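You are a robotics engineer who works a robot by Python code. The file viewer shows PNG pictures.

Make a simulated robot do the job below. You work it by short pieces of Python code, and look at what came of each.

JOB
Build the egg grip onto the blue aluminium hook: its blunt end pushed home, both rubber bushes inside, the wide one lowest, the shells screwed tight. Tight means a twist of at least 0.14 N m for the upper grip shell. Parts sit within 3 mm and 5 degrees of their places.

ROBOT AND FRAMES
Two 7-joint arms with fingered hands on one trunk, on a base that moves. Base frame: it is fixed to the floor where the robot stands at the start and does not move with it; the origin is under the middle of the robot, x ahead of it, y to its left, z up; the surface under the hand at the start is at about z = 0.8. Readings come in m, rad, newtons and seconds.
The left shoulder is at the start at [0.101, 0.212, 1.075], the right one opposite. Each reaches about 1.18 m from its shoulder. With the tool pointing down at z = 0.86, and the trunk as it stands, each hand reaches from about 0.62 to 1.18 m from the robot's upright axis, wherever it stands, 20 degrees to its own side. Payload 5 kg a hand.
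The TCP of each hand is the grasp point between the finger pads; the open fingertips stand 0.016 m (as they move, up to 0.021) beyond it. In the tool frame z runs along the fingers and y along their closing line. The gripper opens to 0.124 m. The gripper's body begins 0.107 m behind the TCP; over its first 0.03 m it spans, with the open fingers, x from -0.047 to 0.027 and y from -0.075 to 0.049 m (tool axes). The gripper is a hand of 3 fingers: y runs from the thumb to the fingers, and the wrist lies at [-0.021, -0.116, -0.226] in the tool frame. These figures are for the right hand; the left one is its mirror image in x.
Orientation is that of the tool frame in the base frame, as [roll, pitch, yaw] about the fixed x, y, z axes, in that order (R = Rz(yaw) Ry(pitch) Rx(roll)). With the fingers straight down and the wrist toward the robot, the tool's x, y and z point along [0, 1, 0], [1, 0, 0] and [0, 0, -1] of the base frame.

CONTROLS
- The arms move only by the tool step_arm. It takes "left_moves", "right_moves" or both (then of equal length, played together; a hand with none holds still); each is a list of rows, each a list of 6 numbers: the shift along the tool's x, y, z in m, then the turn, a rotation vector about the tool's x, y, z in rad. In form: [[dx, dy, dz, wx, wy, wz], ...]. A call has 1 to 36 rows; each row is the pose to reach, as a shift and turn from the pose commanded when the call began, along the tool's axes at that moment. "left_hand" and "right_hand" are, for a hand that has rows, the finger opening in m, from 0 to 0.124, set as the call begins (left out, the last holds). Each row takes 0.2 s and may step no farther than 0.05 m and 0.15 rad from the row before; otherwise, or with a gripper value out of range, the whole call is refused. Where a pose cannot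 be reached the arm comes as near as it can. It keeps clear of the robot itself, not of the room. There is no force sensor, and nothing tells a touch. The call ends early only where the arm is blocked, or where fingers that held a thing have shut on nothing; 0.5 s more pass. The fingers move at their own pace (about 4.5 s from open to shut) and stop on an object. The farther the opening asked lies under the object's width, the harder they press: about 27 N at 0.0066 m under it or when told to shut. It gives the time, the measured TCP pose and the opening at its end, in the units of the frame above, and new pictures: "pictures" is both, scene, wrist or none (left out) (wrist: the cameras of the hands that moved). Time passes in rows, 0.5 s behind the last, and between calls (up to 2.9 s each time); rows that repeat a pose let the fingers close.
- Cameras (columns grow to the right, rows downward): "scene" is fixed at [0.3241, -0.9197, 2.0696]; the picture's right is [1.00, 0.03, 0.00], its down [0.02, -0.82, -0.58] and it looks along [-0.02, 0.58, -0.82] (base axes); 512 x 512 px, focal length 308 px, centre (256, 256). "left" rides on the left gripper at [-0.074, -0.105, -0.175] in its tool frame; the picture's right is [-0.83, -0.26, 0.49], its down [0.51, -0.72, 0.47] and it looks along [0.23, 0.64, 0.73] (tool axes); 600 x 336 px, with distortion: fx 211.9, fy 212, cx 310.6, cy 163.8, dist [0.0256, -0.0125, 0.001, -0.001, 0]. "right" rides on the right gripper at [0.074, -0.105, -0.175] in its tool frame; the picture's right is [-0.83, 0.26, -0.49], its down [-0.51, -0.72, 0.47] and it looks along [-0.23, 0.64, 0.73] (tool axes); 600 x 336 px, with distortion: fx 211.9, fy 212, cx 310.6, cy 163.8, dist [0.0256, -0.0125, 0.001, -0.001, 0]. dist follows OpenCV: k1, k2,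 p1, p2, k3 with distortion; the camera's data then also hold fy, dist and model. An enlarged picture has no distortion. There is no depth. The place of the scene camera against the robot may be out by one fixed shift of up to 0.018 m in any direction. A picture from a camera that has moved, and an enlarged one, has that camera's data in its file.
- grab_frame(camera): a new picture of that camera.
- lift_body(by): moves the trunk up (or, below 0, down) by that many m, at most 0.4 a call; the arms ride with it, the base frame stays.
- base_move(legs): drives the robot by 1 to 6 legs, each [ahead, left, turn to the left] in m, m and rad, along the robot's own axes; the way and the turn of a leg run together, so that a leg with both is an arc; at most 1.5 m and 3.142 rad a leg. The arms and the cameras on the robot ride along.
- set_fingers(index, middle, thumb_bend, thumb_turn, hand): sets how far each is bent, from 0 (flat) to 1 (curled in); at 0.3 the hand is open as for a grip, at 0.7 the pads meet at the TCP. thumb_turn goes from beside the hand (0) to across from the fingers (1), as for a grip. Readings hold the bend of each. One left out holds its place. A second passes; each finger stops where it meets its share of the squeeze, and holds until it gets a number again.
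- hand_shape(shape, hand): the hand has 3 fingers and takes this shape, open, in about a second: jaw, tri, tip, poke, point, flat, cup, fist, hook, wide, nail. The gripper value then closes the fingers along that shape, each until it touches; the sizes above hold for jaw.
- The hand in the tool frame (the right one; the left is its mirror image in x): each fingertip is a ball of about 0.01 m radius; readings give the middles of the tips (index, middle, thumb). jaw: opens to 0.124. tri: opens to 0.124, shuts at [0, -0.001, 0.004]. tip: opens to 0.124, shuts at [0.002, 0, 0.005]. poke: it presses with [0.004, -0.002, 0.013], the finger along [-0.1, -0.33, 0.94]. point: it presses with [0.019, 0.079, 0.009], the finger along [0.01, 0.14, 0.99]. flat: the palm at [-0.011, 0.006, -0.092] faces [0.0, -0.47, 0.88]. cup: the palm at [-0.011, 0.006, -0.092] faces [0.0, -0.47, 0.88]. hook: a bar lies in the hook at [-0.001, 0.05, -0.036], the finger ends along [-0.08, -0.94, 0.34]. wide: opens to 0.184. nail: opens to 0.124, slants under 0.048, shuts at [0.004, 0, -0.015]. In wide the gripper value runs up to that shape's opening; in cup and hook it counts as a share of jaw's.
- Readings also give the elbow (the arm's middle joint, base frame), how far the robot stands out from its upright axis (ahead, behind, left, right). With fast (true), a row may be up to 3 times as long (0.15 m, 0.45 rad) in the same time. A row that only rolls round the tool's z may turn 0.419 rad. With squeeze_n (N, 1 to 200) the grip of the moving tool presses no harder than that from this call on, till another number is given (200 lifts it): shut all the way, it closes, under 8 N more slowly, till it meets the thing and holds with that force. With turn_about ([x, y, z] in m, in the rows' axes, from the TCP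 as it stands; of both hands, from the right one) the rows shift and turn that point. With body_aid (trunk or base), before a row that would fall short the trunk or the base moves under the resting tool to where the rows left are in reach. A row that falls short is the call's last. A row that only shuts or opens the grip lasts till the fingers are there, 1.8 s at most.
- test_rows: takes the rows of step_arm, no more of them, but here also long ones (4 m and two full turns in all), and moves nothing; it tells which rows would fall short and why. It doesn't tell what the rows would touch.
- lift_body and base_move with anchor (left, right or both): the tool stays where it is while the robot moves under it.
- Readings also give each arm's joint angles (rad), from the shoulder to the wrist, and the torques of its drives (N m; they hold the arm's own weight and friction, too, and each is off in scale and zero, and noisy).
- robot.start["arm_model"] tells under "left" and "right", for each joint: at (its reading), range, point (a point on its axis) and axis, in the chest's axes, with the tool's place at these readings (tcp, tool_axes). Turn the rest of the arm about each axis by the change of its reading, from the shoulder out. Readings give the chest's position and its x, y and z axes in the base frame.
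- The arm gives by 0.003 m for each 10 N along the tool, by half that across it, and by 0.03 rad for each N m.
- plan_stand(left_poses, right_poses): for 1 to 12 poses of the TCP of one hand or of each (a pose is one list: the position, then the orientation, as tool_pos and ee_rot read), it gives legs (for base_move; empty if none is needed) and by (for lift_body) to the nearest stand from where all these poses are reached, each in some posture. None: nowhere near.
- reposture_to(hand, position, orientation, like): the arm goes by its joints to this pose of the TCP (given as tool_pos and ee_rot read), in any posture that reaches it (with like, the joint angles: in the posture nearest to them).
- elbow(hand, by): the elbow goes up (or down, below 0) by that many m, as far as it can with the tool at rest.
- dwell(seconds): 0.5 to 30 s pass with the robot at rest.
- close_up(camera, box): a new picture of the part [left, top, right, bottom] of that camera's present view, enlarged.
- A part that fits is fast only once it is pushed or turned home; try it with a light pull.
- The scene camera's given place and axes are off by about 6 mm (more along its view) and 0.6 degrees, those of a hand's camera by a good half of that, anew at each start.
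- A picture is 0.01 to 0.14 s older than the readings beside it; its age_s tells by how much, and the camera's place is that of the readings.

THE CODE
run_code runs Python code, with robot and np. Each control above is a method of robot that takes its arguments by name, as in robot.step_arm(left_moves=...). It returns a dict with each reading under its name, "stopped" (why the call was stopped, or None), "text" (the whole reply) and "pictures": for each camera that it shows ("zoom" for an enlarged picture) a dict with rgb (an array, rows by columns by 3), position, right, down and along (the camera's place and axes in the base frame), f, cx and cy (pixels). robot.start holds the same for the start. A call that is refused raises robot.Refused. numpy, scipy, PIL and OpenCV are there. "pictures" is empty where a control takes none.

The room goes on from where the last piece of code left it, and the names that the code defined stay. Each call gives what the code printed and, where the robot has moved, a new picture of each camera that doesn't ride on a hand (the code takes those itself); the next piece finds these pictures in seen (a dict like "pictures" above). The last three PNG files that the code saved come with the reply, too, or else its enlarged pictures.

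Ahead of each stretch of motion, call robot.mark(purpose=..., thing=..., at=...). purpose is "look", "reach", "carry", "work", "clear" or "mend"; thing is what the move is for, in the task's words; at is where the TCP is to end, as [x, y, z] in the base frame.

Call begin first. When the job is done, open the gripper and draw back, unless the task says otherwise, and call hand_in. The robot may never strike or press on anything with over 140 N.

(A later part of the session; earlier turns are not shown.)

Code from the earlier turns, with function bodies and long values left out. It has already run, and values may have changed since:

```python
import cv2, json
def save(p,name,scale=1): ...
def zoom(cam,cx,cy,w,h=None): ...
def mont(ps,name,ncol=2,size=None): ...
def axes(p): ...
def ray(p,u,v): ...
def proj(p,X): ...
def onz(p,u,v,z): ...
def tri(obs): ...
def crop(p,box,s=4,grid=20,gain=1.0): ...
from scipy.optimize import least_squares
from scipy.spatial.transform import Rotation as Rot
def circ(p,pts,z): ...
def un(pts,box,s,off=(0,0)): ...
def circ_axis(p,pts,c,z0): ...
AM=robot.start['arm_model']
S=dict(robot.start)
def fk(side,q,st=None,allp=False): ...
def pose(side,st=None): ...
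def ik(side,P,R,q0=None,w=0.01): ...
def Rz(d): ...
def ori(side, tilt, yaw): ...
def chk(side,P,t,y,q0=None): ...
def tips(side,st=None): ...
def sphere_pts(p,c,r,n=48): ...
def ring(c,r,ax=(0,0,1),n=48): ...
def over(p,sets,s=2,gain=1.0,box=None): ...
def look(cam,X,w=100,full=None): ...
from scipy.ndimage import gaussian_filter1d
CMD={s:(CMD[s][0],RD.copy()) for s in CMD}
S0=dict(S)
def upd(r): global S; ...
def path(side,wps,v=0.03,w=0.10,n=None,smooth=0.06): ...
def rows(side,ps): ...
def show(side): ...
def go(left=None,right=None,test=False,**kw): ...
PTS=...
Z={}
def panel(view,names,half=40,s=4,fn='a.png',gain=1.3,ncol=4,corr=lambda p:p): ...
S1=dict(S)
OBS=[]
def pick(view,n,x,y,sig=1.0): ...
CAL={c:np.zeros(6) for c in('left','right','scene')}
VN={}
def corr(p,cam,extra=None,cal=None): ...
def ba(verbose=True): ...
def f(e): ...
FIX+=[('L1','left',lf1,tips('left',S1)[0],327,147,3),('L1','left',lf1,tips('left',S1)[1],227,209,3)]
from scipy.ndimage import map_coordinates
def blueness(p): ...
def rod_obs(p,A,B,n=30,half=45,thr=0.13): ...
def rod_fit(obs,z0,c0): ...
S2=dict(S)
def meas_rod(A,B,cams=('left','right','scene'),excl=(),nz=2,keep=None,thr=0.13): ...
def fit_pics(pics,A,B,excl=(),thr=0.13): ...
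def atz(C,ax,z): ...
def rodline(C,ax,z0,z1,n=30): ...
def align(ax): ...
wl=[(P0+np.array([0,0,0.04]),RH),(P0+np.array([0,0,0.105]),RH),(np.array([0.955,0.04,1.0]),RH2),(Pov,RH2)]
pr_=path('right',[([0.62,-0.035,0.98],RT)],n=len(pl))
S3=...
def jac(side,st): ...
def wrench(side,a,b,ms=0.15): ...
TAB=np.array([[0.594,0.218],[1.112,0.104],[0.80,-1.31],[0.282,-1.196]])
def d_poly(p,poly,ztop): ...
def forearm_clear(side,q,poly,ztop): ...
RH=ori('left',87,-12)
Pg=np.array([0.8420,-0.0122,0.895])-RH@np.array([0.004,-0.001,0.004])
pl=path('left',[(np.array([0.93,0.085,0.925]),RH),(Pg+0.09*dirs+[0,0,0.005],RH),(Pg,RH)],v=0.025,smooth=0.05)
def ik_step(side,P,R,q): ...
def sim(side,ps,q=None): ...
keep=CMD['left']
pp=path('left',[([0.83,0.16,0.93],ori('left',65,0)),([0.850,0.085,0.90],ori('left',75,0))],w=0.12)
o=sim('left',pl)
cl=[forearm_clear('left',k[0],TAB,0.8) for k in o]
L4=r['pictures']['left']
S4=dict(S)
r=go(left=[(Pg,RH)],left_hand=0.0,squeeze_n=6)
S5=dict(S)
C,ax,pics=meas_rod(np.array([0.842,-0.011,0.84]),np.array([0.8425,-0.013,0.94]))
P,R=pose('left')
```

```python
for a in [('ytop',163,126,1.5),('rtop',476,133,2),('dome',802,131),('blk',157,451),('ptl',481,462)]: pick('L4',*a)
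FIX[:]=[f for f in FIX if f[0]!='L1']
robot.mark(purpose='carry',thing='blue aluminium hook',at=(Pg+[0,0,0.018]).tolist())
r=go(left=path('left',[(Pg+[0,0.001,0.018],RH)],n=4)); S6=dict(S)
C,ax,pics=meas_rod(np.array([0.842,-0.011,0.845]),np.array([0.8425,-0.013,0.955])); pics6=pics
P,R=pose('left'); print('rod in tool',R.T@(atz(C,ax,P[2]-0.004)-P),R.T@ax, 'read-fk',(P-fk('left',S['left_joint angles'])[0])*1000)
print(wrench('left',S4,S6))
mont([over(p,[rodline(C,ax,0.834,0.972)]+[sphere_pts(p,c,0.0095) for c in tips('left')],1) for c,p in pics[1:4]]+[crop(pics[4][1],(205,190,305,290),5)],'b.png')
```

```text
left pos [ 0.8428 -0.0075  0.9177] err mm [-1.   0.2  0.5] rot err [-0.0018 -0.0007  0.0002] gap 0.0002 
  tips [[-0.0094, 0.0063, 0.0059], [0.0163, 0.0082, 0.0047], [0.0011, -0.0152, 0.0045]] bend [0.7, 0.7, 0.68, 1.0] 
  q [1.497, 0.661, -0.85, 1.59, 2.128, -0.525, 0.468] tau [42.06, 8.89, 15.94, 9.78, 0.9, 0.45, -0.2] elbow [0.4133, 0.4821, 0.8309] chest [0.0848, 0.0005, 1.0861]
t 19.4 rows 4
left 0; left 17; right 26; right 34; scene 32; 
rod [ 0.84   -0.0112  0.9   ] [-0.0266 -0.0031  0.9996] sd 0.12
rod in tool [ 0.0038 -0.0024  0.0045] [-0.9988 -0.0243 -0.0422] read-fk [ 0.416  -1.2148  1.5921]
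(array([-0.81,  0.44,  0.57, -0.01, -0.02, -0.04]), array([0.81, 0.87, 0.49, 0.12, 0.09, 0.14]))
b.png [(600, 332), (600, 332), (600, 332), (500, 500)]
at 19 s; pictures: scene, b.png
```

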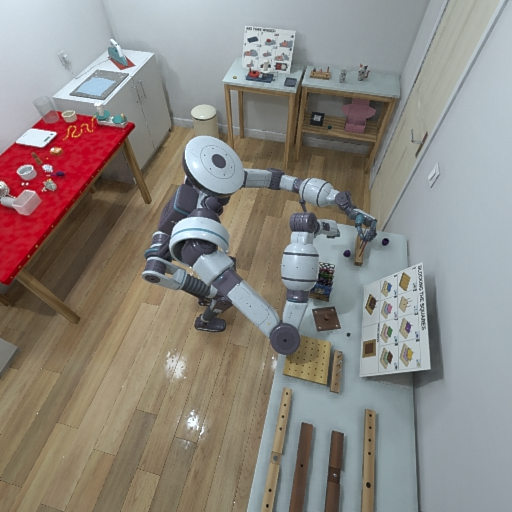

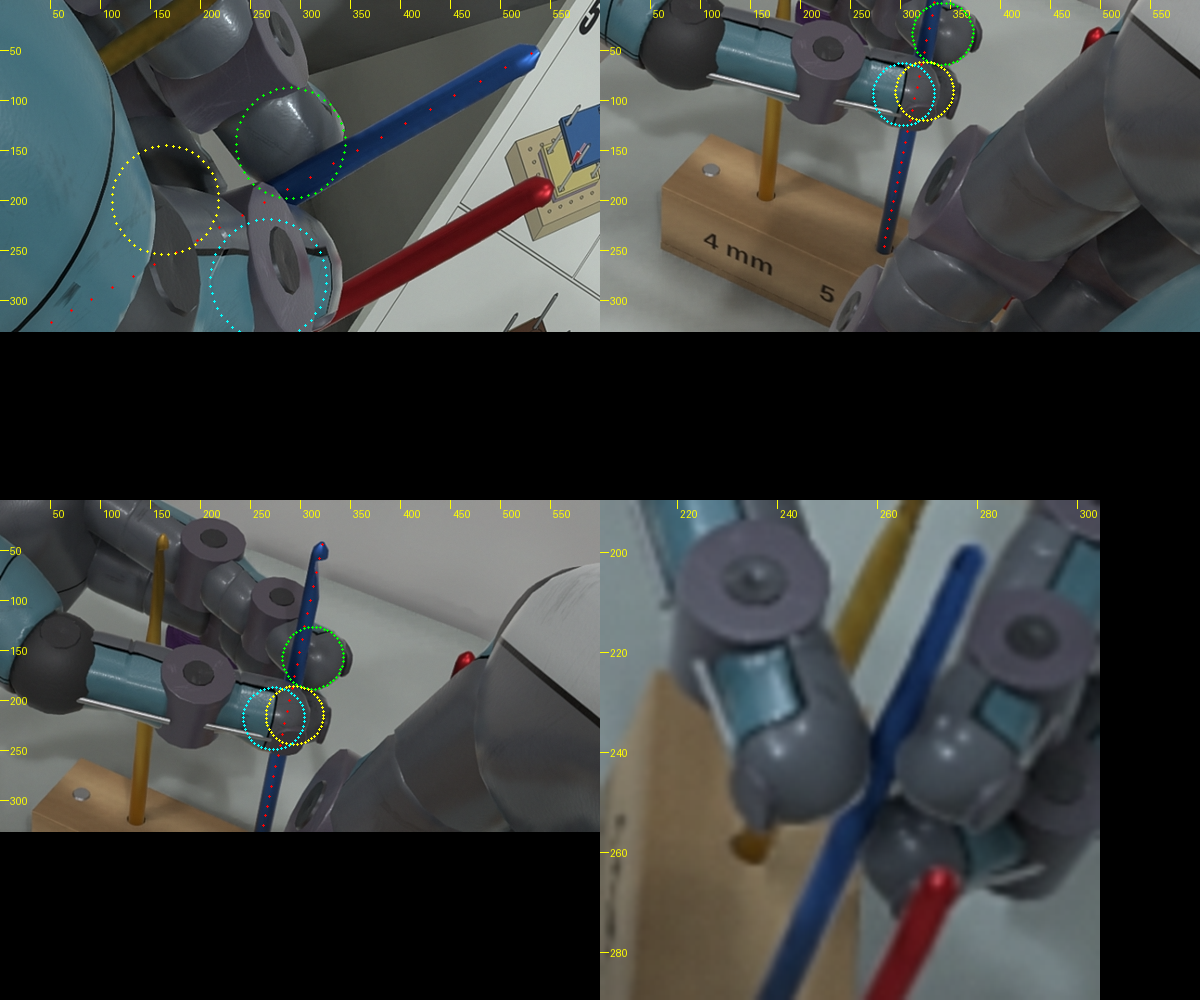

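```python
ba(False); print(CAL,PTS['low'])
Pm,Rm=pose('left')
tip_t=Rm.T@(atz(C,ax,0.8045+0.018)-Pm); ax_t=Rm.T@ax; print(tip_t,ax_t)
RH2=align(RH@ax_t)@RH
Pov=np.r_[PTS['low'][:2],0.845]-RH2@tip_t; print(Pov)
P0=CMD['left'][0]
wl=[(P0+np.array([0,0,0.03]),RH),(P0+np.array([0,0,0.085]),RH),(np.array([0.955,0.04,1.0]),RH2),(Pov,RH2)]
pl=path('left',wl,v=0.022,smooth=0.05)
robot.mark(purpose='carry',thing='blue aluminium hook',at=Pov.tolist())
r=go(left=pl,pictures='wrist'); S7=dict(S)
L7=r['pictures']['left']; save(L7,'a.png',2)
C,ax,pics=meas_rod(np.r_[PTS['low'][:2],0.848],np.r_[PTS['low'][:2],0.98]); pics7=pics
P,R=pose('left'); print('rod in tool',R.T@(atz(C,ax,P[2]-0.004)-P),R.T@ax, 'read-fk',(P-fk('left',S['left_joint angles'])[0])*1000)
mont([over(p,[rodline(C,ax,0.845,0.995),ring(PTS['low'],0.011,n=16)],1) for c,p in pics],'b.png')
```

```text
{'left': array([ 0.0054, -0.0012,  0.0009,  0.005 , -0.0009,  0.0029]), 'right': array([-0.0017,  0.0028,  0.0045, -0.0021,  0.0004, -0.0054]), 'scene': array([ 0.0175,  0.0019, -0.0069, -0.0143,  0.0063,  0.0026])} [0.9848 0.0458 0.8327]
[ 0.0949 -0.0002  0.0083] [-0.9988 -0.0243 -0.0422]
[0.9881 0.0495 0.9401]
left pos [0.9885 0.0485 0.9386] err mm [ 0.4 -1.  -1.5] rot err [-0.0003 -0.007   0.0035] gap 0.0002 
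  tips [[-0.0094, 0.0063, 0.0059], [0.0163, 0.0082, 0.0047], [-0.0011, -0.0148, 0.004]] bend [0.7, 0.7, 0.68, 1.0] 
  q [1.688, 0.464, -0.771, 1.03, 2.239, -0.843, 0.262] tau [51.35, 6.64, 12.45, 11.6, 1.48, 0.13, -0.19] elbow [0.4953, 0.402, 0.878] chest [0.0862, -0.0, 1.0881]
t 23.2 rows 17
left 8; left 15; right 34; right 31; scene 45; 
rod [0.9866 0.0462 0.914 ] [-0.0051 -0.0393  0.9992] sd 0.35
rod in tool [ 0.0039 -0.0012  0.0037] [-0.9999 -0.0144 -0.0039] read-fk [-0.5332 -0.713  -1.8919]
b.png [(600, 332), (600, 332), (600, 332), (600, 332), (512, 512)]
at 23 s; pictures: scene, a.png, b.png
```

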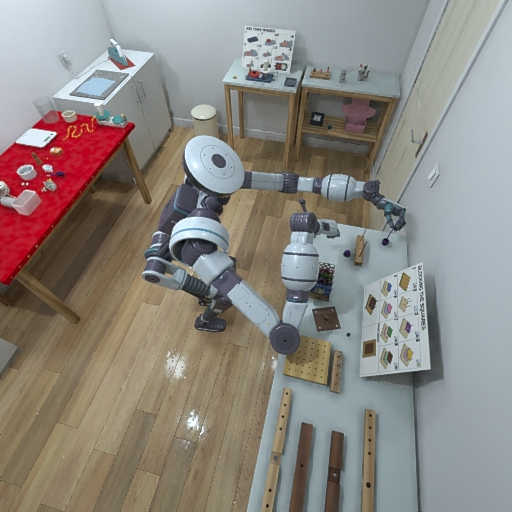

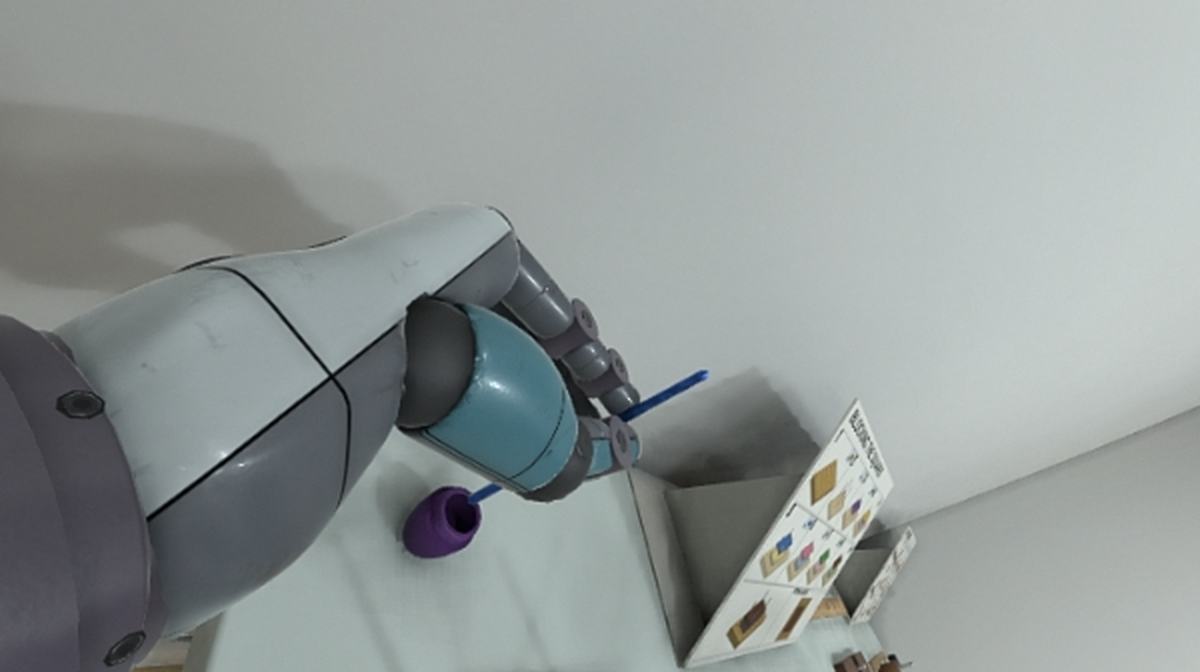

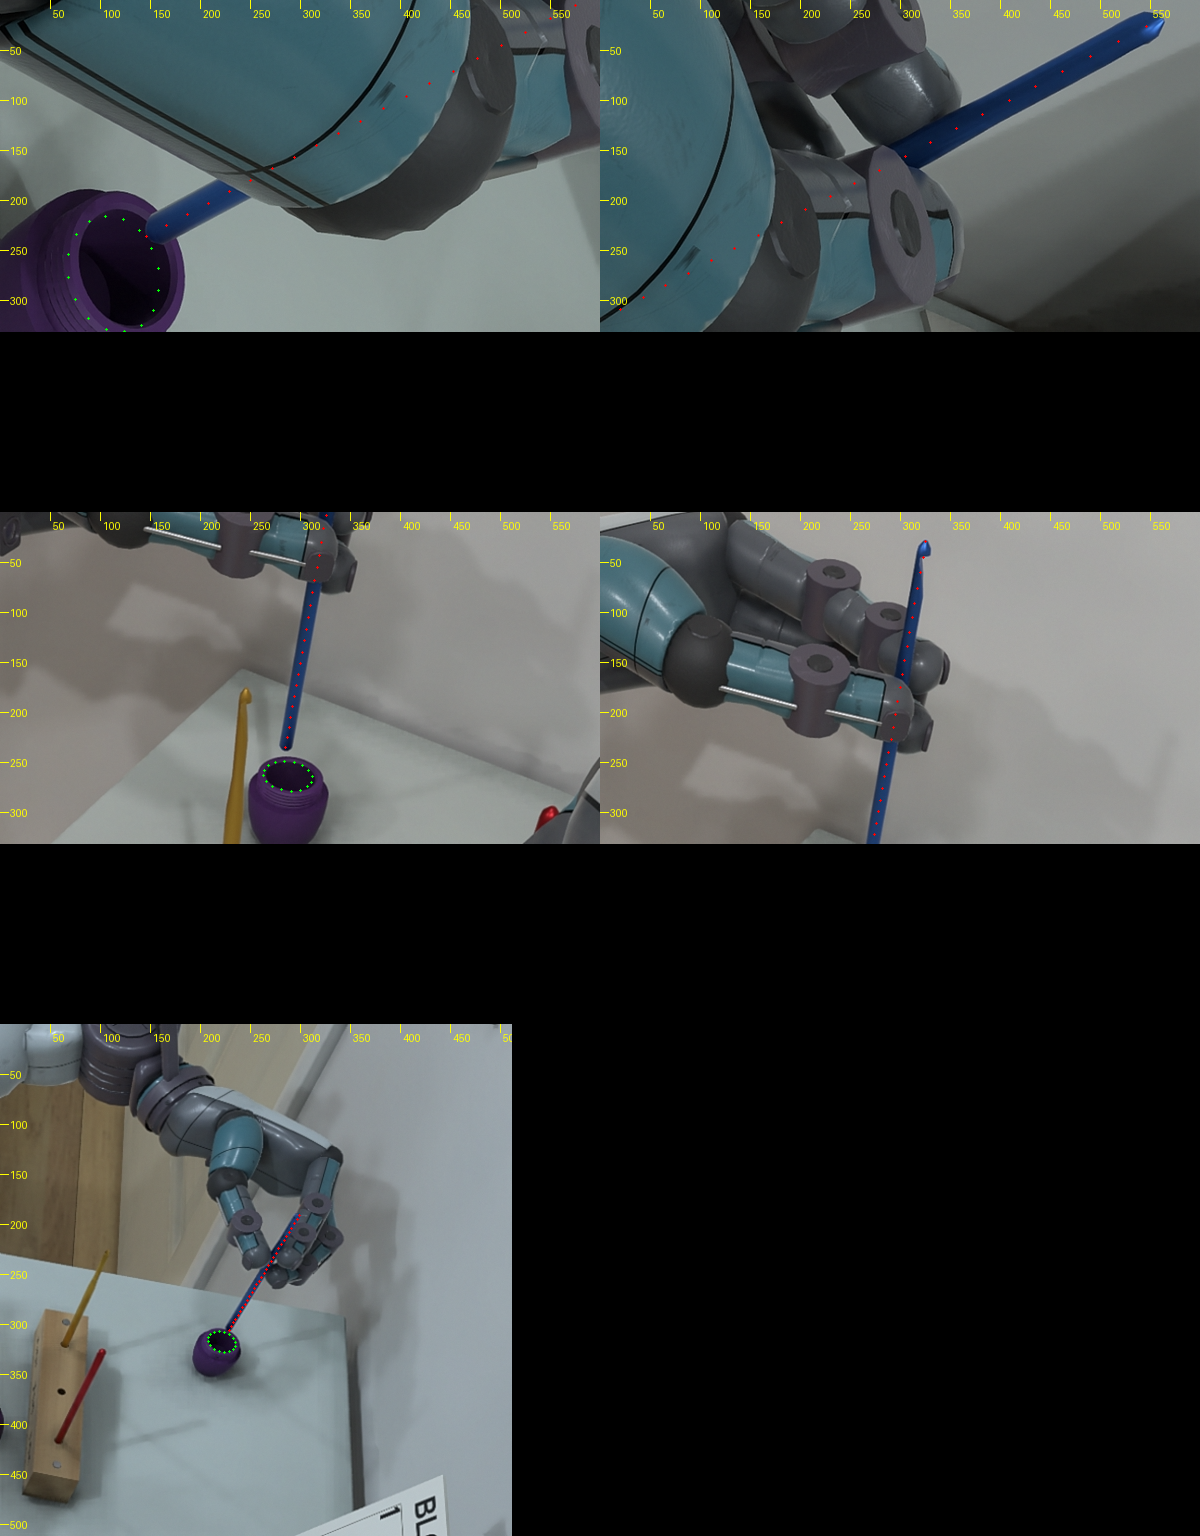

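```python
def lum(p): return cv2.GaussianBlur(np.log(np.asarray(p['rgb']).astype(float).sum(2)+20),(0,0),0.8)
def ring_edges(p,c,r,ax=(0,0,1),half=14,sign=1,img=None,n=72,skip=None):
    img=lum(p) if img is None else img; U=proj(p,ring(c,r,ax,n)); T=np.roll(U,-1,0)-np.roll(U,1,0); N=np.c_[T[:,1],-T[:,0]]; N/=np.linalg.norm(N,axis=1)[:,None]
    N*=np.sign(((U-U.mean(0))*N).sum(1))[:,None]; s=np.arange(-half,half+.01,.25); out=[]; H,W=img.shape
    for u,nn in zip(U,N):
        Q=u+np.outer(s,nn)
        if u.min()<1 or u[0]>W-2 or u[1]>H-2: continue
        g=np.gradient(map_coordinates(img,[Q[:,1],Q[:,0]],order=1,mode='nearest'))*sign; g=gaussian_filter1d(g,2); k=g.argmax()
        if skip is not None and map_coordinates(skip,[[Q[k,1]],[Q[k,0]]],order=0,mode='nearest')[0]>0: continue
        if 1<k<len(s)-2: out.append((u,nn,s[k],g[k]))
    return out
def ring_centre(p,c,r,ax=(0,0,1),halfs=(14,5,2.5),sign=1,img=None):
    q=dict(p); skip=cv2.dilate((blueness(p)>0.2).astype(np.uint8)*(np.asarray(p['rgb'])[...,1]>np.asarray(p['rgb'])[...,0]),np.ones((5,5),np.uint8))
    for h in halfs:
        E=ring_edges(q,c,r,ax,h,sign,img,skip=skip); N=np.array([e[1] for e in E]); s=np.array([e[2] for e in E])
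        f=least_squares(lambda x:np.r_[N@x[:2]+x[2]-s,x[2]*0.5],[0,0,0],loss='cauchy',f_scale=max(0.4,h/5)); q['cx']+=f.x[0]; q['cy']+=f.x[1]
    return proj(q,c)[0],f.x[2],np.median(np.abs(f.fun))
def shift_for(p,uv,X):
    o,d=ray(p,*uv); v=X-o; return v-d*(v@d)
def shifted(p,t): q=dict(p); q['position']=p['position']+t; return q
def rel(pics,X,r,idx):
    sh={}
    for cam,i in idx.items():
        p=pics[i][1]; uv,dr,e=ring_centre(p,X,r,halfs={'left':(16,5,2.5),'right':(6,3,2),'scene':(3,2,1.5)}[cam]); sh[cam]=shift_for(p,uv,X); print(cam,uv,round(dr,2),round(e,2),sh[cam]*1000)
    return [(c,shifted(p,sh.get(c,0))) for c,p in pics]
pp=rel(pics7,PTS['low'],0.011,{'left':0,'right':2,'scene':4})
C,ax=fit_pics(pp,atz(C,ax,0.849),atz(C,ax,0.98),excl=[(0.955,1)])
print('tip-low',(atz(C,ax,0.845)-PTS['low'])*1000)
C2,ax2=fit_pics(pp,atz(C,ax,0.849),atz(C,ax,0.98)); print('tip-low',(atz(C2,ax2,0.845)-PTS['low'])*1000)
def on_rod(p,u,v,C,ax):
    o,d=ray(p,u,v); t=np.linalg.lstsq(np.c_[ax,-d],o-C,rcond=None)[0]; return C+t[0]*ax
print('ends',on_rod(pp[0][1],150,232,C,ax),on_rod(pp[1][1],563,20,C,ax),on_rod(pp[2][1],286,237,C,ax),on_rod(pp[3][1],326,30,C,ax))
mont([over(pp[0][1],[rodline(C,ax,0.815,0.995,37),ring(PTS['low'],0.011,n=24)],3,1.5,(50,160,260,332)),over(pp[2][1],[rodline(C,ax,0.815,0.995,37),ring(PTS['low'],0.011,n=24)],5,1.5,(240,195,340,295))],'a.png')
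```

```text
left [125.6391 265.4815] 0.01 0.23 [-0.6053  1.4292 -1.5962]
right [290.0783 264.1075] -0.23 0.16 [-0.1786  1.2413  0.0626]
scene [221.367  317.5902] -0.29 0.04 [ 0.0934 -0.0698 -0.0062]
left 7; left 3; right 33; right 22; scene 42; 
rod [0.9862 0.0473 0.9145] [-0.0045 -0.0411  0.9991] sd 0.13
tip-low [ 1.7286  4.3056 12.3451]
left 7; left 16; right 33; right 33; scene 50; 
rod [0.9862 0.0473 0.9145] [-0.0056 -0.0402  0.9992] sd 1.65
tip-low [ 1.7714  4.2697 12.3451]
ends [0.9866 0.0501 0.8445] [0.9859 0.0439 0.9962] [0.9866 0.0501 0.8446] [0.9859 0.044  0.9948]
a.png [(630, 516), (500, 500)]
at 23 s; pictures: a.png
```

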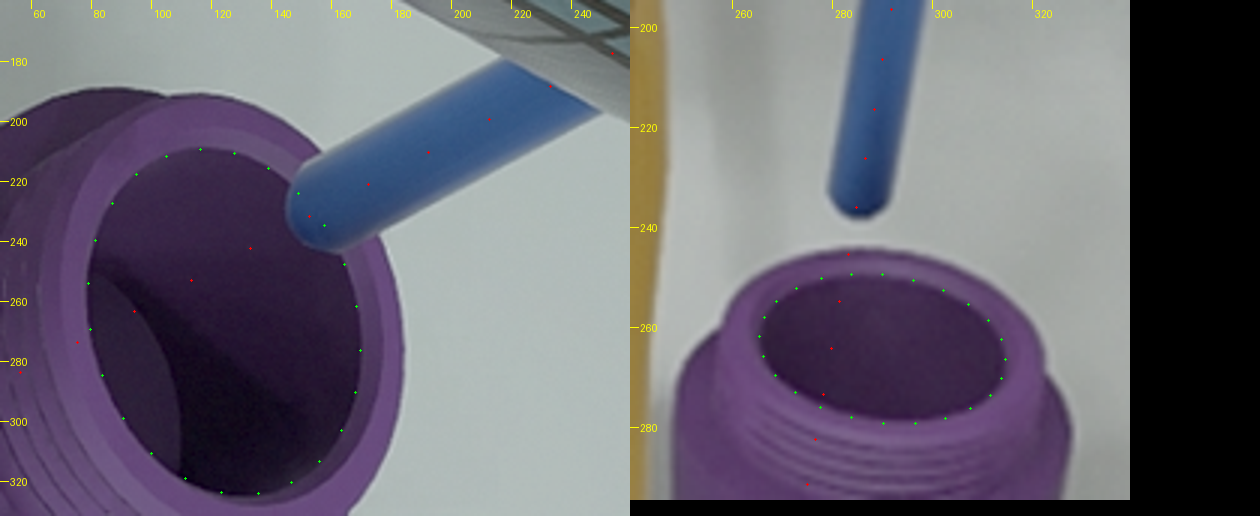

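```python
Pc,Rc=CMD['left']
tip_t=Rc.T@(atz(C,ax,0.8455)-Pc); RH3=align(ax)@Rc
def Ptip(z): return np.r_[PTS['low'][:2],z]-RH3@tip_t
print(Ptip(0.810))
robot.mark(purpose='carry',thing='blue aluminium hook',at=Ptip(0.810).tolist())
r=go(left=path('left',[(Ptip(0.830),RH3),(Ptip(0.810),RH3)],n=7)); S8=dict(S)
def check_hook(z0=0.838,z1=0.945,cams=('left','right','scene'),fn='a.png'):
    global C,ax,pics,pp
    X=PTS['low']
    C,ax,pics=meas_rod(np.r_[X[:2],z0],np.r_[X[:2],z1],cams)
    idx={}
    for cam in cams:
        if cam=='left': continue
        pics.append((cam,corr(look(cam,X,84 if cam=='scene' else 100),cam))); idx[cam]=len(pics)-1
    pp=rel(pics,X,0.011,idx)
    C,ax=fit_pics(pp[:-len(idx)],atz(C,ax,z0),atz(C,ax,z1))
    print('at floor',(atz(C,ax,0.815)-X)[:2]*1000)
    P,R=CMD['left']; print('rod in tool',R.T@(atz(C,ax,P[2]-0.004)-P),R.T@ax)
    mont([over(p,[rodline(C,ax,0.83,0.96,14),ring(X,0.011,n=16)],1,1.2) for c,p in pp[:4]],fn)
print(wrench('left',S7,S8)); check_hook()
```

```text
[0.9868 0.0491 0.9046]
left pos [0.9855 0.0482 0.9036] err mm [-1.3 -0.9 -1. ] rot err [-0.0035 -0.0047  0.0051] gap 0.0002 
  tips [[-0.0085, 0.0072, 0.0055], [0.0163, 0.0082, 0.0047], [0.0003, -0.0143, 0.0045]] bend [0.7, 0.7, 0.68, 1.0] 
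  q [1.627, 0.431, -0.719, 0.993, 2.265, -0.86, 0.188] tau [50.99, 5.82, 12.14, 11.88, 1.49, -0.16, -0.23] elbow [0.4866, 0.3894, 0.852] chest [0.0863, -0.0, 1.0881]
t 24.9 rows 7
(array([0.94, 0.62, 0.19, 0.02, 0.  , 0.01]), array([0.75, 0.65, 0.45, 0.12, 0.1 , 0.15]))
left 0; left 18; right 39; right 39; scene 48; 
rod [0.9837 0.0444 0.8915] [0.0049 0.0056 1.    ] sd 0.14
right [307.9244 157.1987] -0.22 0.18 [-0.1846  1.2519  0.0568]
scene [215.2043 225.8244] -0.26 0.01 [ 0.218  -0.273  -0.1006]
left 0; left 19; right 39; right 38; scene 48; 
rod [0.9843 0.0458 0.8915] [-0.0174  0.0005  0.9998] sd 0.21
at floor [ 0.8444 -0.0824]
rod in tool [ 0.004  -0.0018  0.0039] [-0.9993 -0.0372  0.0021]
a.png [(600, 332), (600, 332), (600, 332), (600, 332)]
at 25 s; pictures: scene, a.png
```

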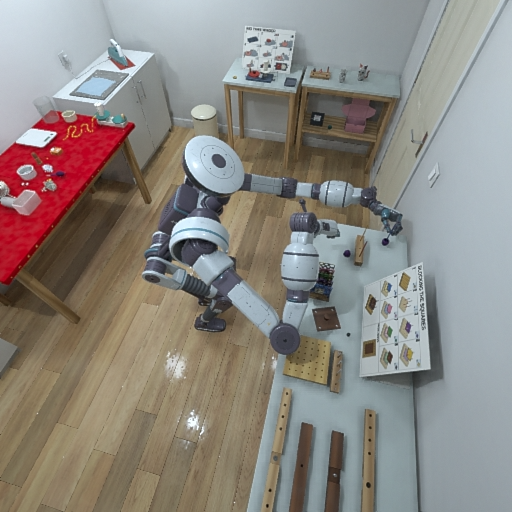

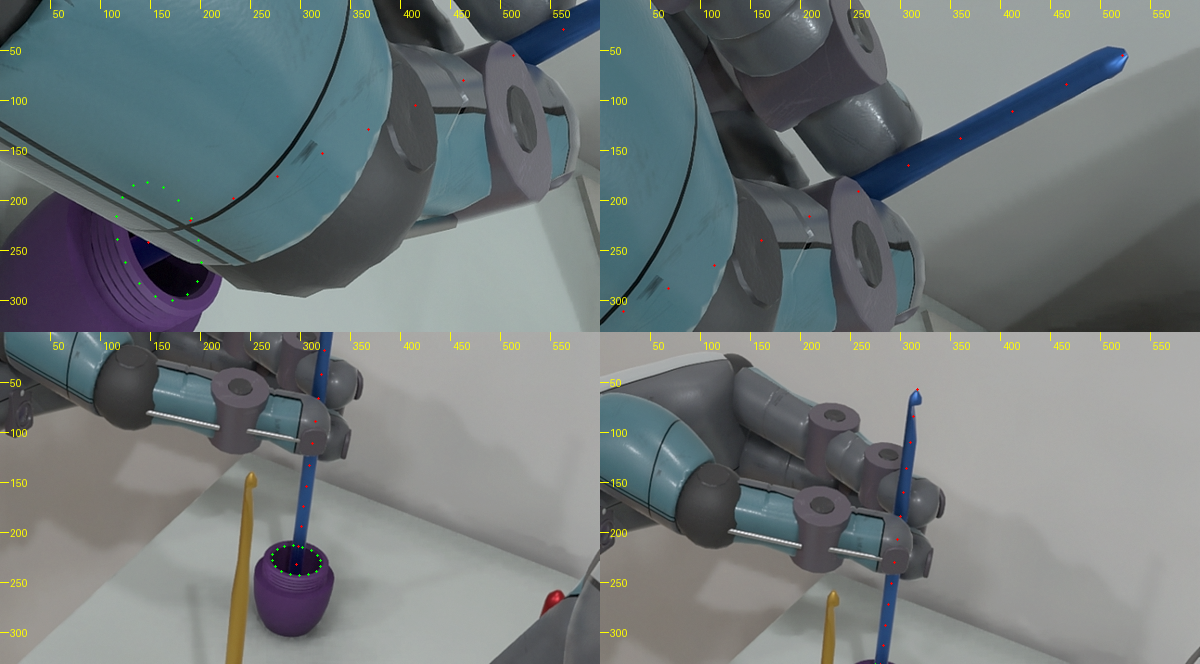

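```python
def top_z(cam,C,ax,zg,sh=0):
    p=shifted(corr(look(cam,atz(C,ax,zg),84 if cam=='scene' else 100),cam),sh)
    zs=np.arange(zg-0.02,zg+0.02,0.0001); U=proj(p,[atz(C,ax,z) for z in zs]); d=U[-1]-U[0]; d/=np.linalg.norm(d); nn=np.array([-d[1],d[0]]); bl=blueness(p)
    w={'left':14,'right':7,'scene':3}[cam]
    v=np.max([map_coordinates(bl,[(U+k*nn)[:,1],(U+k*nn)[:,0]],order=1) for k in range(-w,w+1)],0); m=np.where(v>0.15)[0]
    return round(float(zs[m[-1]]),4) if len(m) else None
shR=np.array([-0.00018,0.00125,0.00006])
print('top before',top_z('right',C,ax,0.958,shR),top_z('scene',C,ax,0.958))
P0=CMD['left'][0]
robot.mark(purpose='work',thing='blue aluminium hook',at=(P0-[0,0,0.011]).tolist())
r=go(left=path('left',[(P0+[0.0004,0,-0.011],RH3)],n=6),left_hand=0.0,squeeze_n=16); S9=dict(S)
print(wrench('left',S8,S9)); check_hook()
print('top after',top_z('right',C,ax,0.955,shR),top_z('scene',C,ax,0.955))
```

```text
top before 0.9595 0.9601
left pos [0.9858 0.0474 0.8983] err mm [-1.4 -1.7  4.7] rot err [-0.007  -0.0057  0.0053] gap 0.0002 
  tips [[-0.0096, 0.0063, 0.006], [0.0163, 0.0082, 0.0047], [-0.001, -0.0141, 0.0038]] bend [0.7, 0.7, 0.68, 1.0] 
  q [1.621, 0.421, -0.71, 0.979, 2.267, -0.867, 0.173] tau [44.13, 6.38, 8.65, 9.85, 0.11, -0.4, -0.55] elbow [0.4891, 0.3856, 0.8504] chest [0.0841, -0.0003, 1.0878]
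t 26.1 rows 6
(array([ 0.29,  0.37,  6.89,  0.08,  0.03, -0.07]), array([0.75, 0.64, 0.45, 0.12, 0.1 , 0.15]))
left 3; left 23; right 38; right 35; scene 46; 
rod [0.9844 0.0463 0.8915] [-0.0369  0.0271  0.999 ] sd 1.49
right [305.9561 153.3659] 0.7 0.36 [-0.6981  0.7983 -0.785 ]
scene [217.7985 228.5209] -0.22 0.16 [-1.7147  1.9453  0.6268]
left 3; left 22; right 39; right 36; scene 46; 
rod [0.983  0.047  0.8915] [-0.0097  0.0332  0.9994] sd 0.12
at floor [-1.101  -1.3249]
rod in tool [ 0.0041 -0.0036  0.003 ] [-0.9988 -0.0365 -0.0315]
a.png [(600, 332), (600, 332), (600, 332), (600, 332)]
top after 0.953 0.9539
at 26 s; pictures: scene, a.png
```

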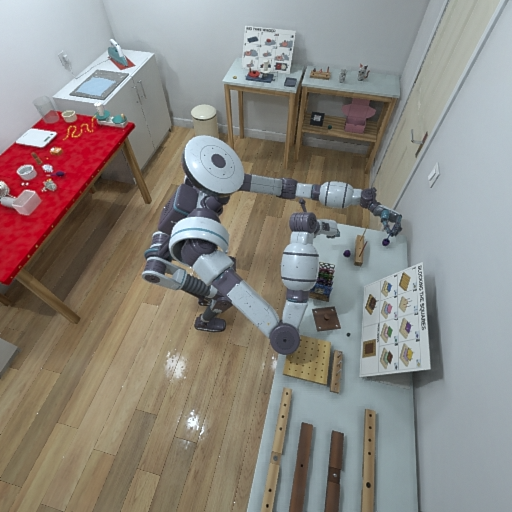

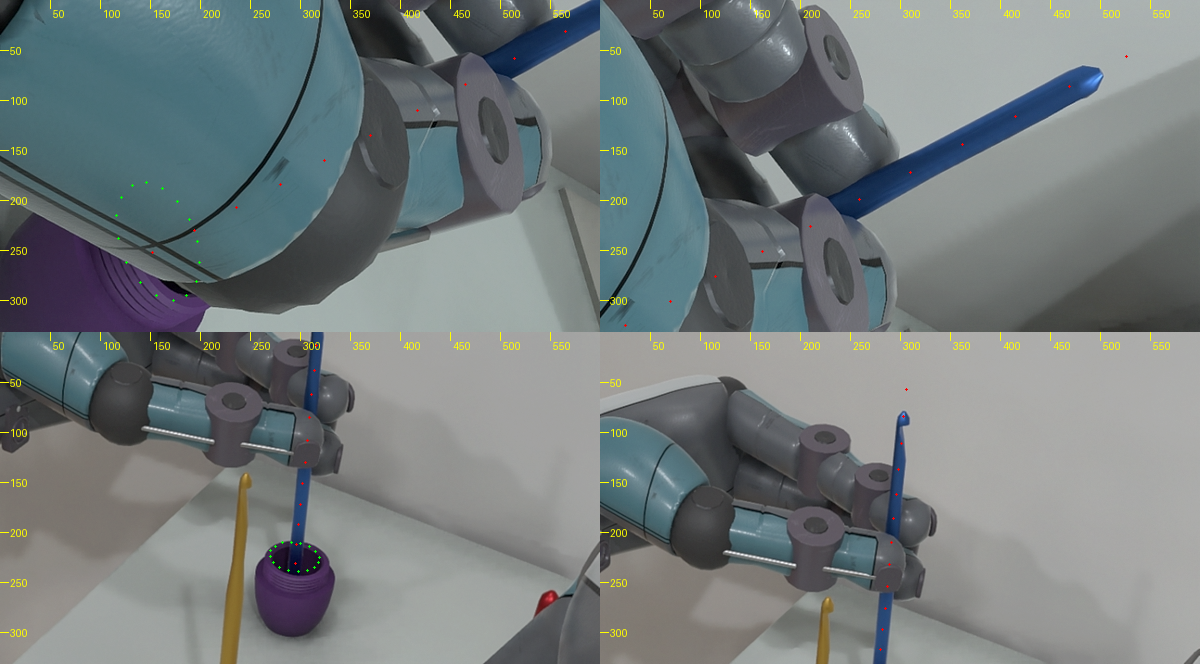

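```python
a=shifted(corr(look('right',PTS['low']),'right'),shR); b=corr(look('scene',PTS['low'],84),'scene'); c=corr(look('left',PTS['low']),'left')
old=shifted(pics7[2][1],shR)
def around(p,X,h):
    u,v=proj(p,X)[0]; return (int(u-h),int(v-h),int(u+h),int(v+h))
X=PTS['low']; sets=[ring(X,0.011,n=24),ring(np.r_[X[:2],0.8],0.013,n=24),ring(np.r_[X[:2],0.826],0.018,n=24)]
Xc=X-[0,0,0.01]
mont([over(old,sets,5,1.5,around(old,Xc,55)),over(a,sets,5,1.5,around(a,Xc,55)),over(pics7[4][1],sets,8,1.5,around(pics7[4][1],Xc,34)),over(b,sets,8,1.5,around(b,Xc,34))],'a.png')
print(S['right_tool_pos'],S['right_ee_rot'],S8['right_tool_pos'],S8['right_ee_rot'])
```

```text
a.png [(550, 550), (550, 550), (544, 544), (544, 544)]
[0.6197, -0.0349, 0.9813] [-3.14, -0.432, 1.569] [0.6204, -0.0348, 0.9809] [-3.138, -0.432, 1.568]
at 26 s; pictures: a.png
```

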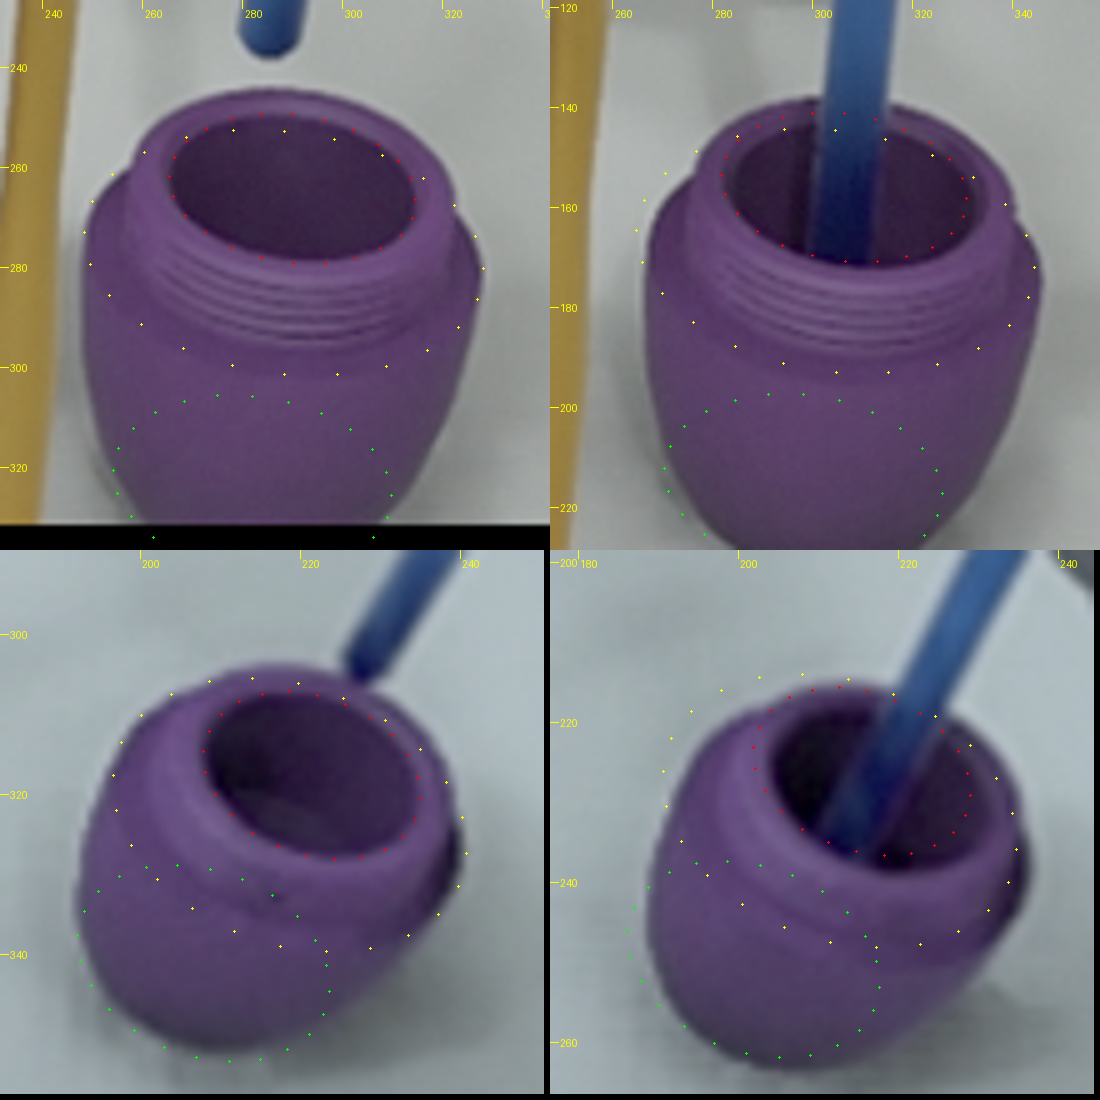

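```python
def track(old,uv,new,uvn,h=12,s=8):
    A=np.asarray(old['rgb']).astype(np.float32).mean(2); B=np.asarray(new['rgb']).astype(np.float32).mean(2); k=4
    T=cv2.resize(cv2.getRectSubPix(A,(2*h+1,2*h+1),tuple(map(float,uv))),None,fx=k,fy=k,interpolation=cv2.INTER_CUBIC)
    W=cv2.resize(cv2.getRectSubPix(B,(2*(h+s)+1,2*(h+s)+1),tuple(map(float,uvn))),None,fx=k,fy=k,interpolation=cv2.INTER_CUBIC)
    m=cv2.matchTemplate(W,T,cv2.TM_CCOEFF_NORMED); _,mx,_,l=cv2.minMaxLoc(m); return np.array(l)/k-s,mx
for v,c,p,n,u,w,s in OBS:
    if (v=='S' and n in('dome','scr2','ptl','low','blk')) or (v=='R3' and n in('scr1','ytop','low','ptl','white')):
        q=corr(look(c,PTS[n],84 if c=='scene' else 100),c,VN[v]); uvn=proj(q,PTS[n])[0]; d,mx=track(p,(u,w),q,uvn,h=30 if n=='low' else 12); print(v,n,d,round(mx,2))
```

```text
S dome [0. 0.] 1.0
S low [2.5 3. ] 0.91
S scr2 [0. 0.] 0.81
S blk [0.   0.25] 0.99
S ptl [-0.25 -0.25] 0.99
R3 low [2.  1.5] 0.92
R3 white [-4.25  3.  ] 1.0
R3 scr1 [-4.5   2.25] 0.87
R3 ytop [-6.25  7.25] 0.71
R3 ptl [-8.  3.] 0.93
at 26 s; pictures: 222_zoom.png, 224_zoom.png, 226_zoom.png
```

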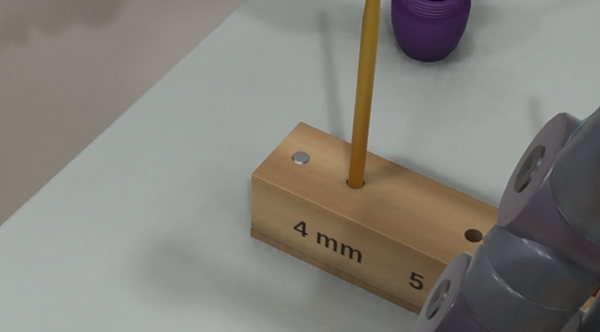

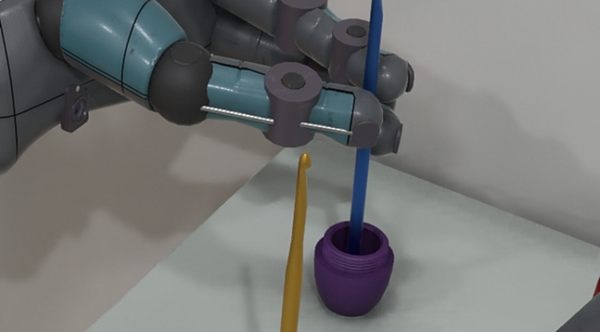

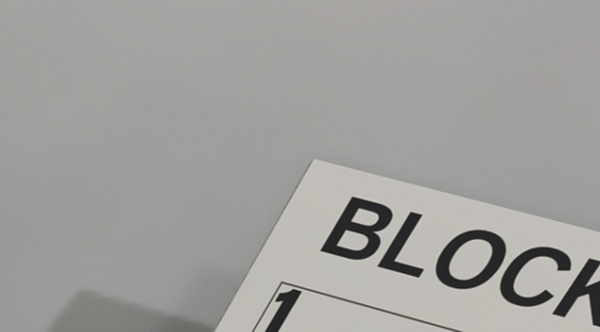

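```python
CUR={'left':np.zeros(6),'right':np.zeros(6),'scene':VN['S']}
def cc(p,cam): return corr(p,cam,CUR[cam])
def lookc(cam,X,w=None):
    full=cc(robot.grab_frame(camera=cam)['pictures'][cam],cam)
    return cc(look(cam,X,w or (84 if cam=='scene' else 100),full=full),cam)
NRM={'ptl':np.array([-0.85,0.19,0.49]),'pbl':np.array([-0.85,0.19,0.49])}
def warp_track(old,uv,new,X,nrm,h,s):
    uvn=proj(new,X)[0]; g=np.arange(-h*4,h*4+1)/4; U,V=np.meshgrid(uvn[0]+g,uvn[1]+g)
    D=np.stack([(U-new['cx'])/new['f'],(V-new['cy'])/new['f'],np.ones_like(U)],-1).reshape(-1,3)@axes(new).T
    W=new['position']+D*(((X-new['position'])@nrm)/(D@nrm))[:,None]
    Q=proj(old,W)+(np.array(uv)-proj(old,X)[0])
    T=np.stack([map_coordinates(np.asarray(old['rgb'])[...,k].astype(np.float32),[Q[:,1],Q[:,0]],order=1,mode='nearest').reshape(U.shape) for k in range(3)],-1)
    g=np.arange(-(h+s)*4,(h+s)*4+1)/4; U,V=np.meshgrid(uvn[0]+g,uvn[1]+g)
    B=np.stack([map_coordinates(np.asarray(new['rgb'])[...,k].astype(np.float32),[V,U],order=1,mode='nearest') for k in range(3)],-1)
    m=cv2.matchTemplate(B,T,cv2.TM_CCOEFF_NORMED); _,mx,_,l=cv2.minMaxLoc(m); return uvn+np.array(l)/4-s,mx
def fixview(cam,names,verbose=True):
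    full=corr(robot.grab_frame(camera=cam)['pictures'][cam],cam); got=[]
    for n in names:
        X=PTS[n]; u,v=proj(full,X)[0]
        if not(8<u<592 and 8<v<328) or (X-full['position'])@full['along']<0.3*np.linalg.norm(X-full['position']): continue
        raw=look(cam,X,full=full); new=corr(raw,cam); dn=X-new['position']; dn/=np.linalg.norm(dn); best=None
        c=[o for o in OBS if o[3]==n and o[1]!='scene']
        c.sort(key=lambda o:-dn@(X-o[2]['position'])/np.linalg.norm(X-o[2]['position']))
        h=int(np.clip(0.0055*new['f']/((X-new['position'])@new['along']),12,40))
        for o in c[:2]:
            uv,mx=warp_track(corr(o[2],o[1],VN[o[0]]),o[4:6],new,X,NRM.get(n,np.array([0,0,1.])),h,16)
            if best is None or mx>best[1]: best=(uv,mx)
        if verbose: print(' ',cam,n,np.round(best[0]-proj(new,X)[0],1),round(best[1],2))
        if best[1]>0.8: got.append((raw,X,best[0],n))
    f=lambda e:np.r_[np.concatenate([np.zeros(0)]+[(proj(corr(p,cam,e),X)[0]-uv)/0.7 for p,X,uv,n in got]),e/np.r_[[.0007]*3,[.002]*3]]
    s=least_squares(f,np.zeros(6),x_scale=1e-3,loss='soft_l1',f_scale=2); CUR[cam]=s.x; print(cam,len(got),'view fix',np.round(s.x*1000,1),'res',np.round(s.fun[:-6]*.7,1))
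    return got
LM=['white','scr1','scr2','dome','ptl','pbl','blk']
fixview('right',LM); fixview('left',LM)
def rod_now(A,B,cams=('left','right','scene'),excl=()):
    pics=[(cam,lookc(cam,A+t*(B-A))) for cam in cams for t in ([.5] if cam=='scene' else [.25,.75])]
    C,ax=fit_pics(pics,A,B,excl); return C,ax,pics
X0=PTS['low']+[0.002,-0.003,0]
ob=[]
for cam in('right','scene'):
    p=lookc(cam,X0); uv,dr,e=ring_centre(p,X0,0.011,halfs={'right':(6,3,2),'scene':(3,2,1.5)}[cam]); ob.append((p,*uv)); print(cam,dr,e,onz(p,*uv,PTS['low'][2]))
XL,e=tri(ob); print(XL,e)
C,ax,pics=rod_now(np.r_[XL[:2],0.836],np.r_[XL[:2],0.945],('right','scene')); print('hook at rim - rim',(atz(C,ax,XL[2])-XL)*1000,top_z('scene',C,ax,0.955))
sets=[ring(XL,0.011,n=24),ring(np.r_[XL[:2],0.8],0.013,n=24),rodline(C,ax,0.83,0.955,26)]
pl_=lookc('left',XL)
mont([over(ob[0][0],sets,5,1.5,around(ob[0][0],XL-[0,0,.014],55)),over(ob[1][0],sets,8,1.5,around(ob[1][0],XL-[0,0,.01],34)),over(pl_,sets,1,1.5),over(lookc('left',atz(C,ax,0.92)),sets,1,1.5)],'a.png')
```

```text
right white [-1.2  3.8] 1.0
  right scr1 [-2.  3.] 0.9
  right scr2 [ 13.  -13.2] 0.27
  right dome [ 9.5 -0.5] 0.57
  right ptl [-5.2  4.2] 1.0
  right pbl [6.8 0. ] 0.44
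  right blk [  2.8 -16. ] 0.28
right 3 view fix [ 0.1 -0.4 -0.3  1.4  1.2  0.9] res [-0.2 -0.1  0.2  0.   0.  -0. ]
  left ptl [4.  0.8] 0.85
left 1 view fix [-0.3 -0.1  0.2  0.3 -1.5  0. ] res [-0.1 -0. ]
right -0.07444942390483389 0.16381932361709392 [0.9866 0.0431 0.8327]
scene -0.17150331162642457 0.11992503300483985 [0.9863 0.0432 0.8327]
[0.9862 0.0431 0.8329] [0.04, 0.04]
right 38; right 35; scene 47; 
rod [0.9851 0.0457 0.8905] [-0.0117  0.0328  0.9994] sd 0.1
hook at rim - rim [-0.4202  0.7331  0.    ] 0.9539
a.png [(550, 550), (544, 544), (600, 332), (600, 332)]
at 26 s; pictures: a.png
```

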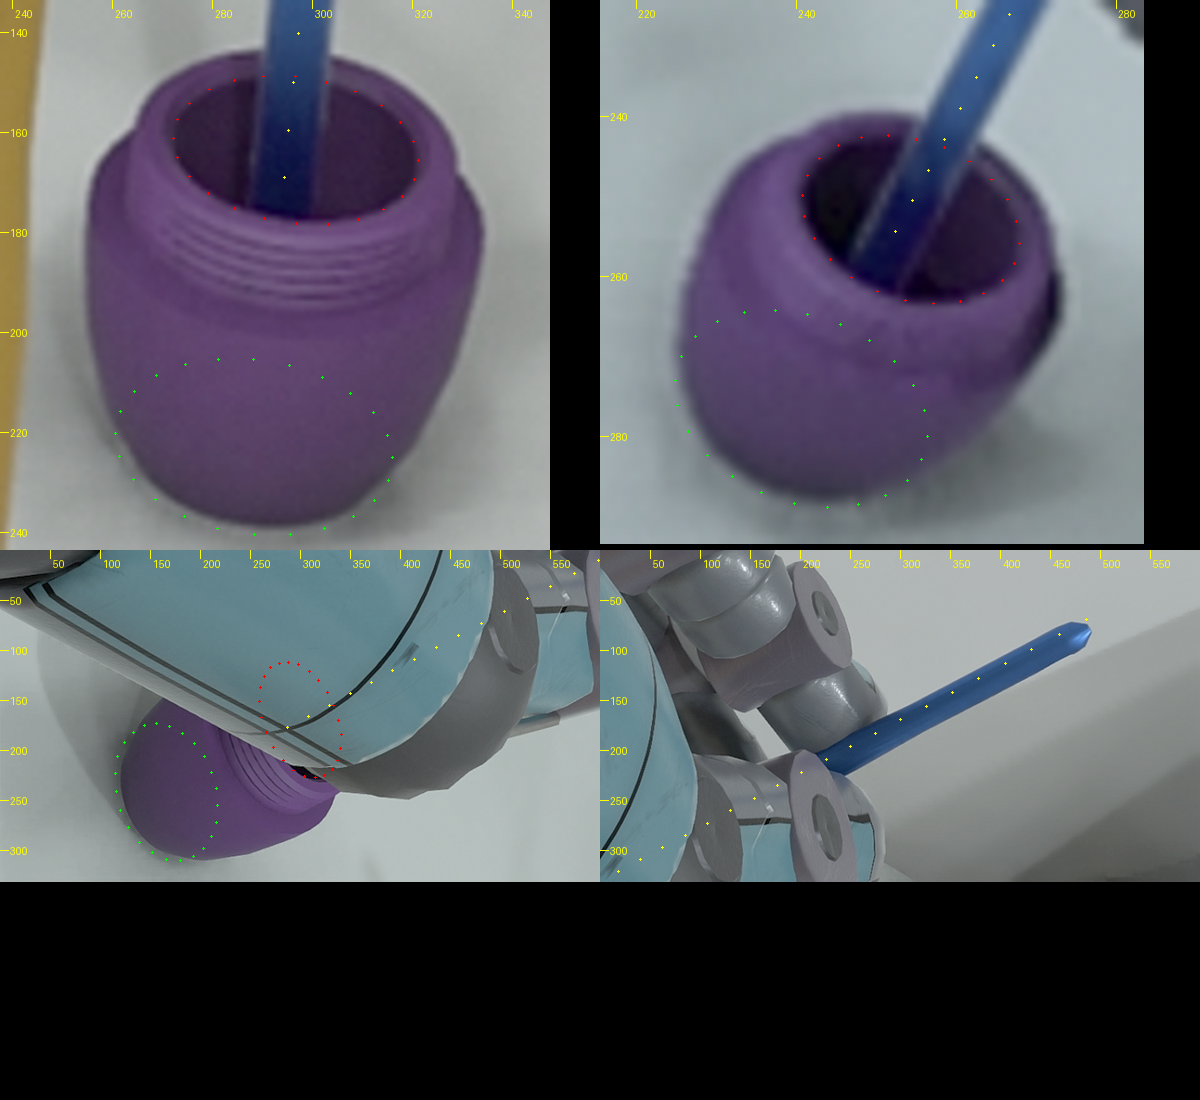

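```python
P0=CMD['left'][0]
robot.mark(purpose='work',thing='blue aluminium hook',at=(P0+[0.001,-0.003,-0.005]).tolist())
r=go(left=path('left',[(P0+[0.001,-0.0028,-0.001],RH3),(P0+[0.001,-0.003,-0.005],RH3)],n=6)); S10=dict(S)
print(wrench('left',S8,S10))
def state(Xg,lm=('white','scr1','ptl'),fn='a.png'):
    global XL,C,ax,pics
    fixview('right',lm,False); ob=[]
    for cam in('right','scene'):
        p=lookc(cam,Xg); uv,dr,e=ring_centre(p,Xg,0.011,halfs={'right':(8,3,2),'scene':(4,2,1.5)}[cam]); ob.append((p,*uv)); print(cam,round(dr,2),round(e,2),end=' ')
    XL,e=tri(ob); print('rim',XL,e)
    C,ax,pics=rod_now(XL+[0,0,0.004],XL+[0,0,0.112],('right','scene')); tz=top_z('scene',C,ax,XL[2]+0.121); tz2=top_z('right',C,ax,XL[2]+0.121)
    print('hook at rim - rim',(atz(C,ax,XL[2])-XL)*1000,'top',tz,tz2,'above rim',tz-XL[2])
    P,R=pose('left'); print('rod in tool',R.T@(atz(C,ax,P[2]-0.004)-P),R.T@ax,'top above tcp',tz-P[2])
    sets=[ring(XL,0.011,n=24),rodline(C,ax,XL[2],XL[2]+.12,13)]
    mont([over(ob[0][0],sets,1,1.3),over(pics[1][1],sets,1,1.3),over(lookc('left',XL),sets,1,1.3),over(lookc('left',atz(C,ax,XL[2]+.09)),sets,1,1.3)],fn)
state(XL)
```

```text
left pos [0.986  0.0463 0.8947] err mm [-2.2  0.2  6.1] rot err [-0.0093 -0.0052  0.0034] gap 0.0002 
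  tips [[-0.0096, 0.0063, 0.006], [0.0163, 0.0082, 0.0047], [-0.0027, -0.0141, 0.0048]] bend [0.7, 0.7, 0.68, 1.0] 
  q [1.62, 0.414, -0.705, 0.969, 2.265, -0.871, 0.164] tau [39.58, 6.62, 6.05, 7.82, -0.94, -0.73, -0.83] elbow [0.4876, 0.3801, 0.8507] chest [0.0836, -0.0004, 1.0878]
t 27.4 rows 6
(array([ 0.85,  0.36, 12.01,  0.11,  0.05, -0.05]), array([0.75, 0.64, 0.45, 0.12, 0.1 , 0.15]))
right 3 view fix [ 0.  -0.4 -0.4  1.4  1.3  0.7] res [-0.2 -0.   0.2  0.   0.  -0.1]
right -0.08 0.13 scene -0.11 0.12 rim [0.9859 0.043  0.833 ] [0.06, 0.06]
right 40; right 37; scene 45; 
rod [0.9858 0.0435 0.891 ] [-0.0007  0.0078  1.    ] sd 1.97
hook at rim - rim [-0.0491  0.0862  0.    ] top 0.9538 0.9523 above rim 0.12083022104968288
rod in tool [0.004  0.0005 0.0027] [-0.9999 -0.0153 -0.0006] top above tcp 0.05909999999999993
a.png [(600, 332), (600, 332), (600, 332), (600, 332)]
at 27 s; pictures: scene, a.png
```

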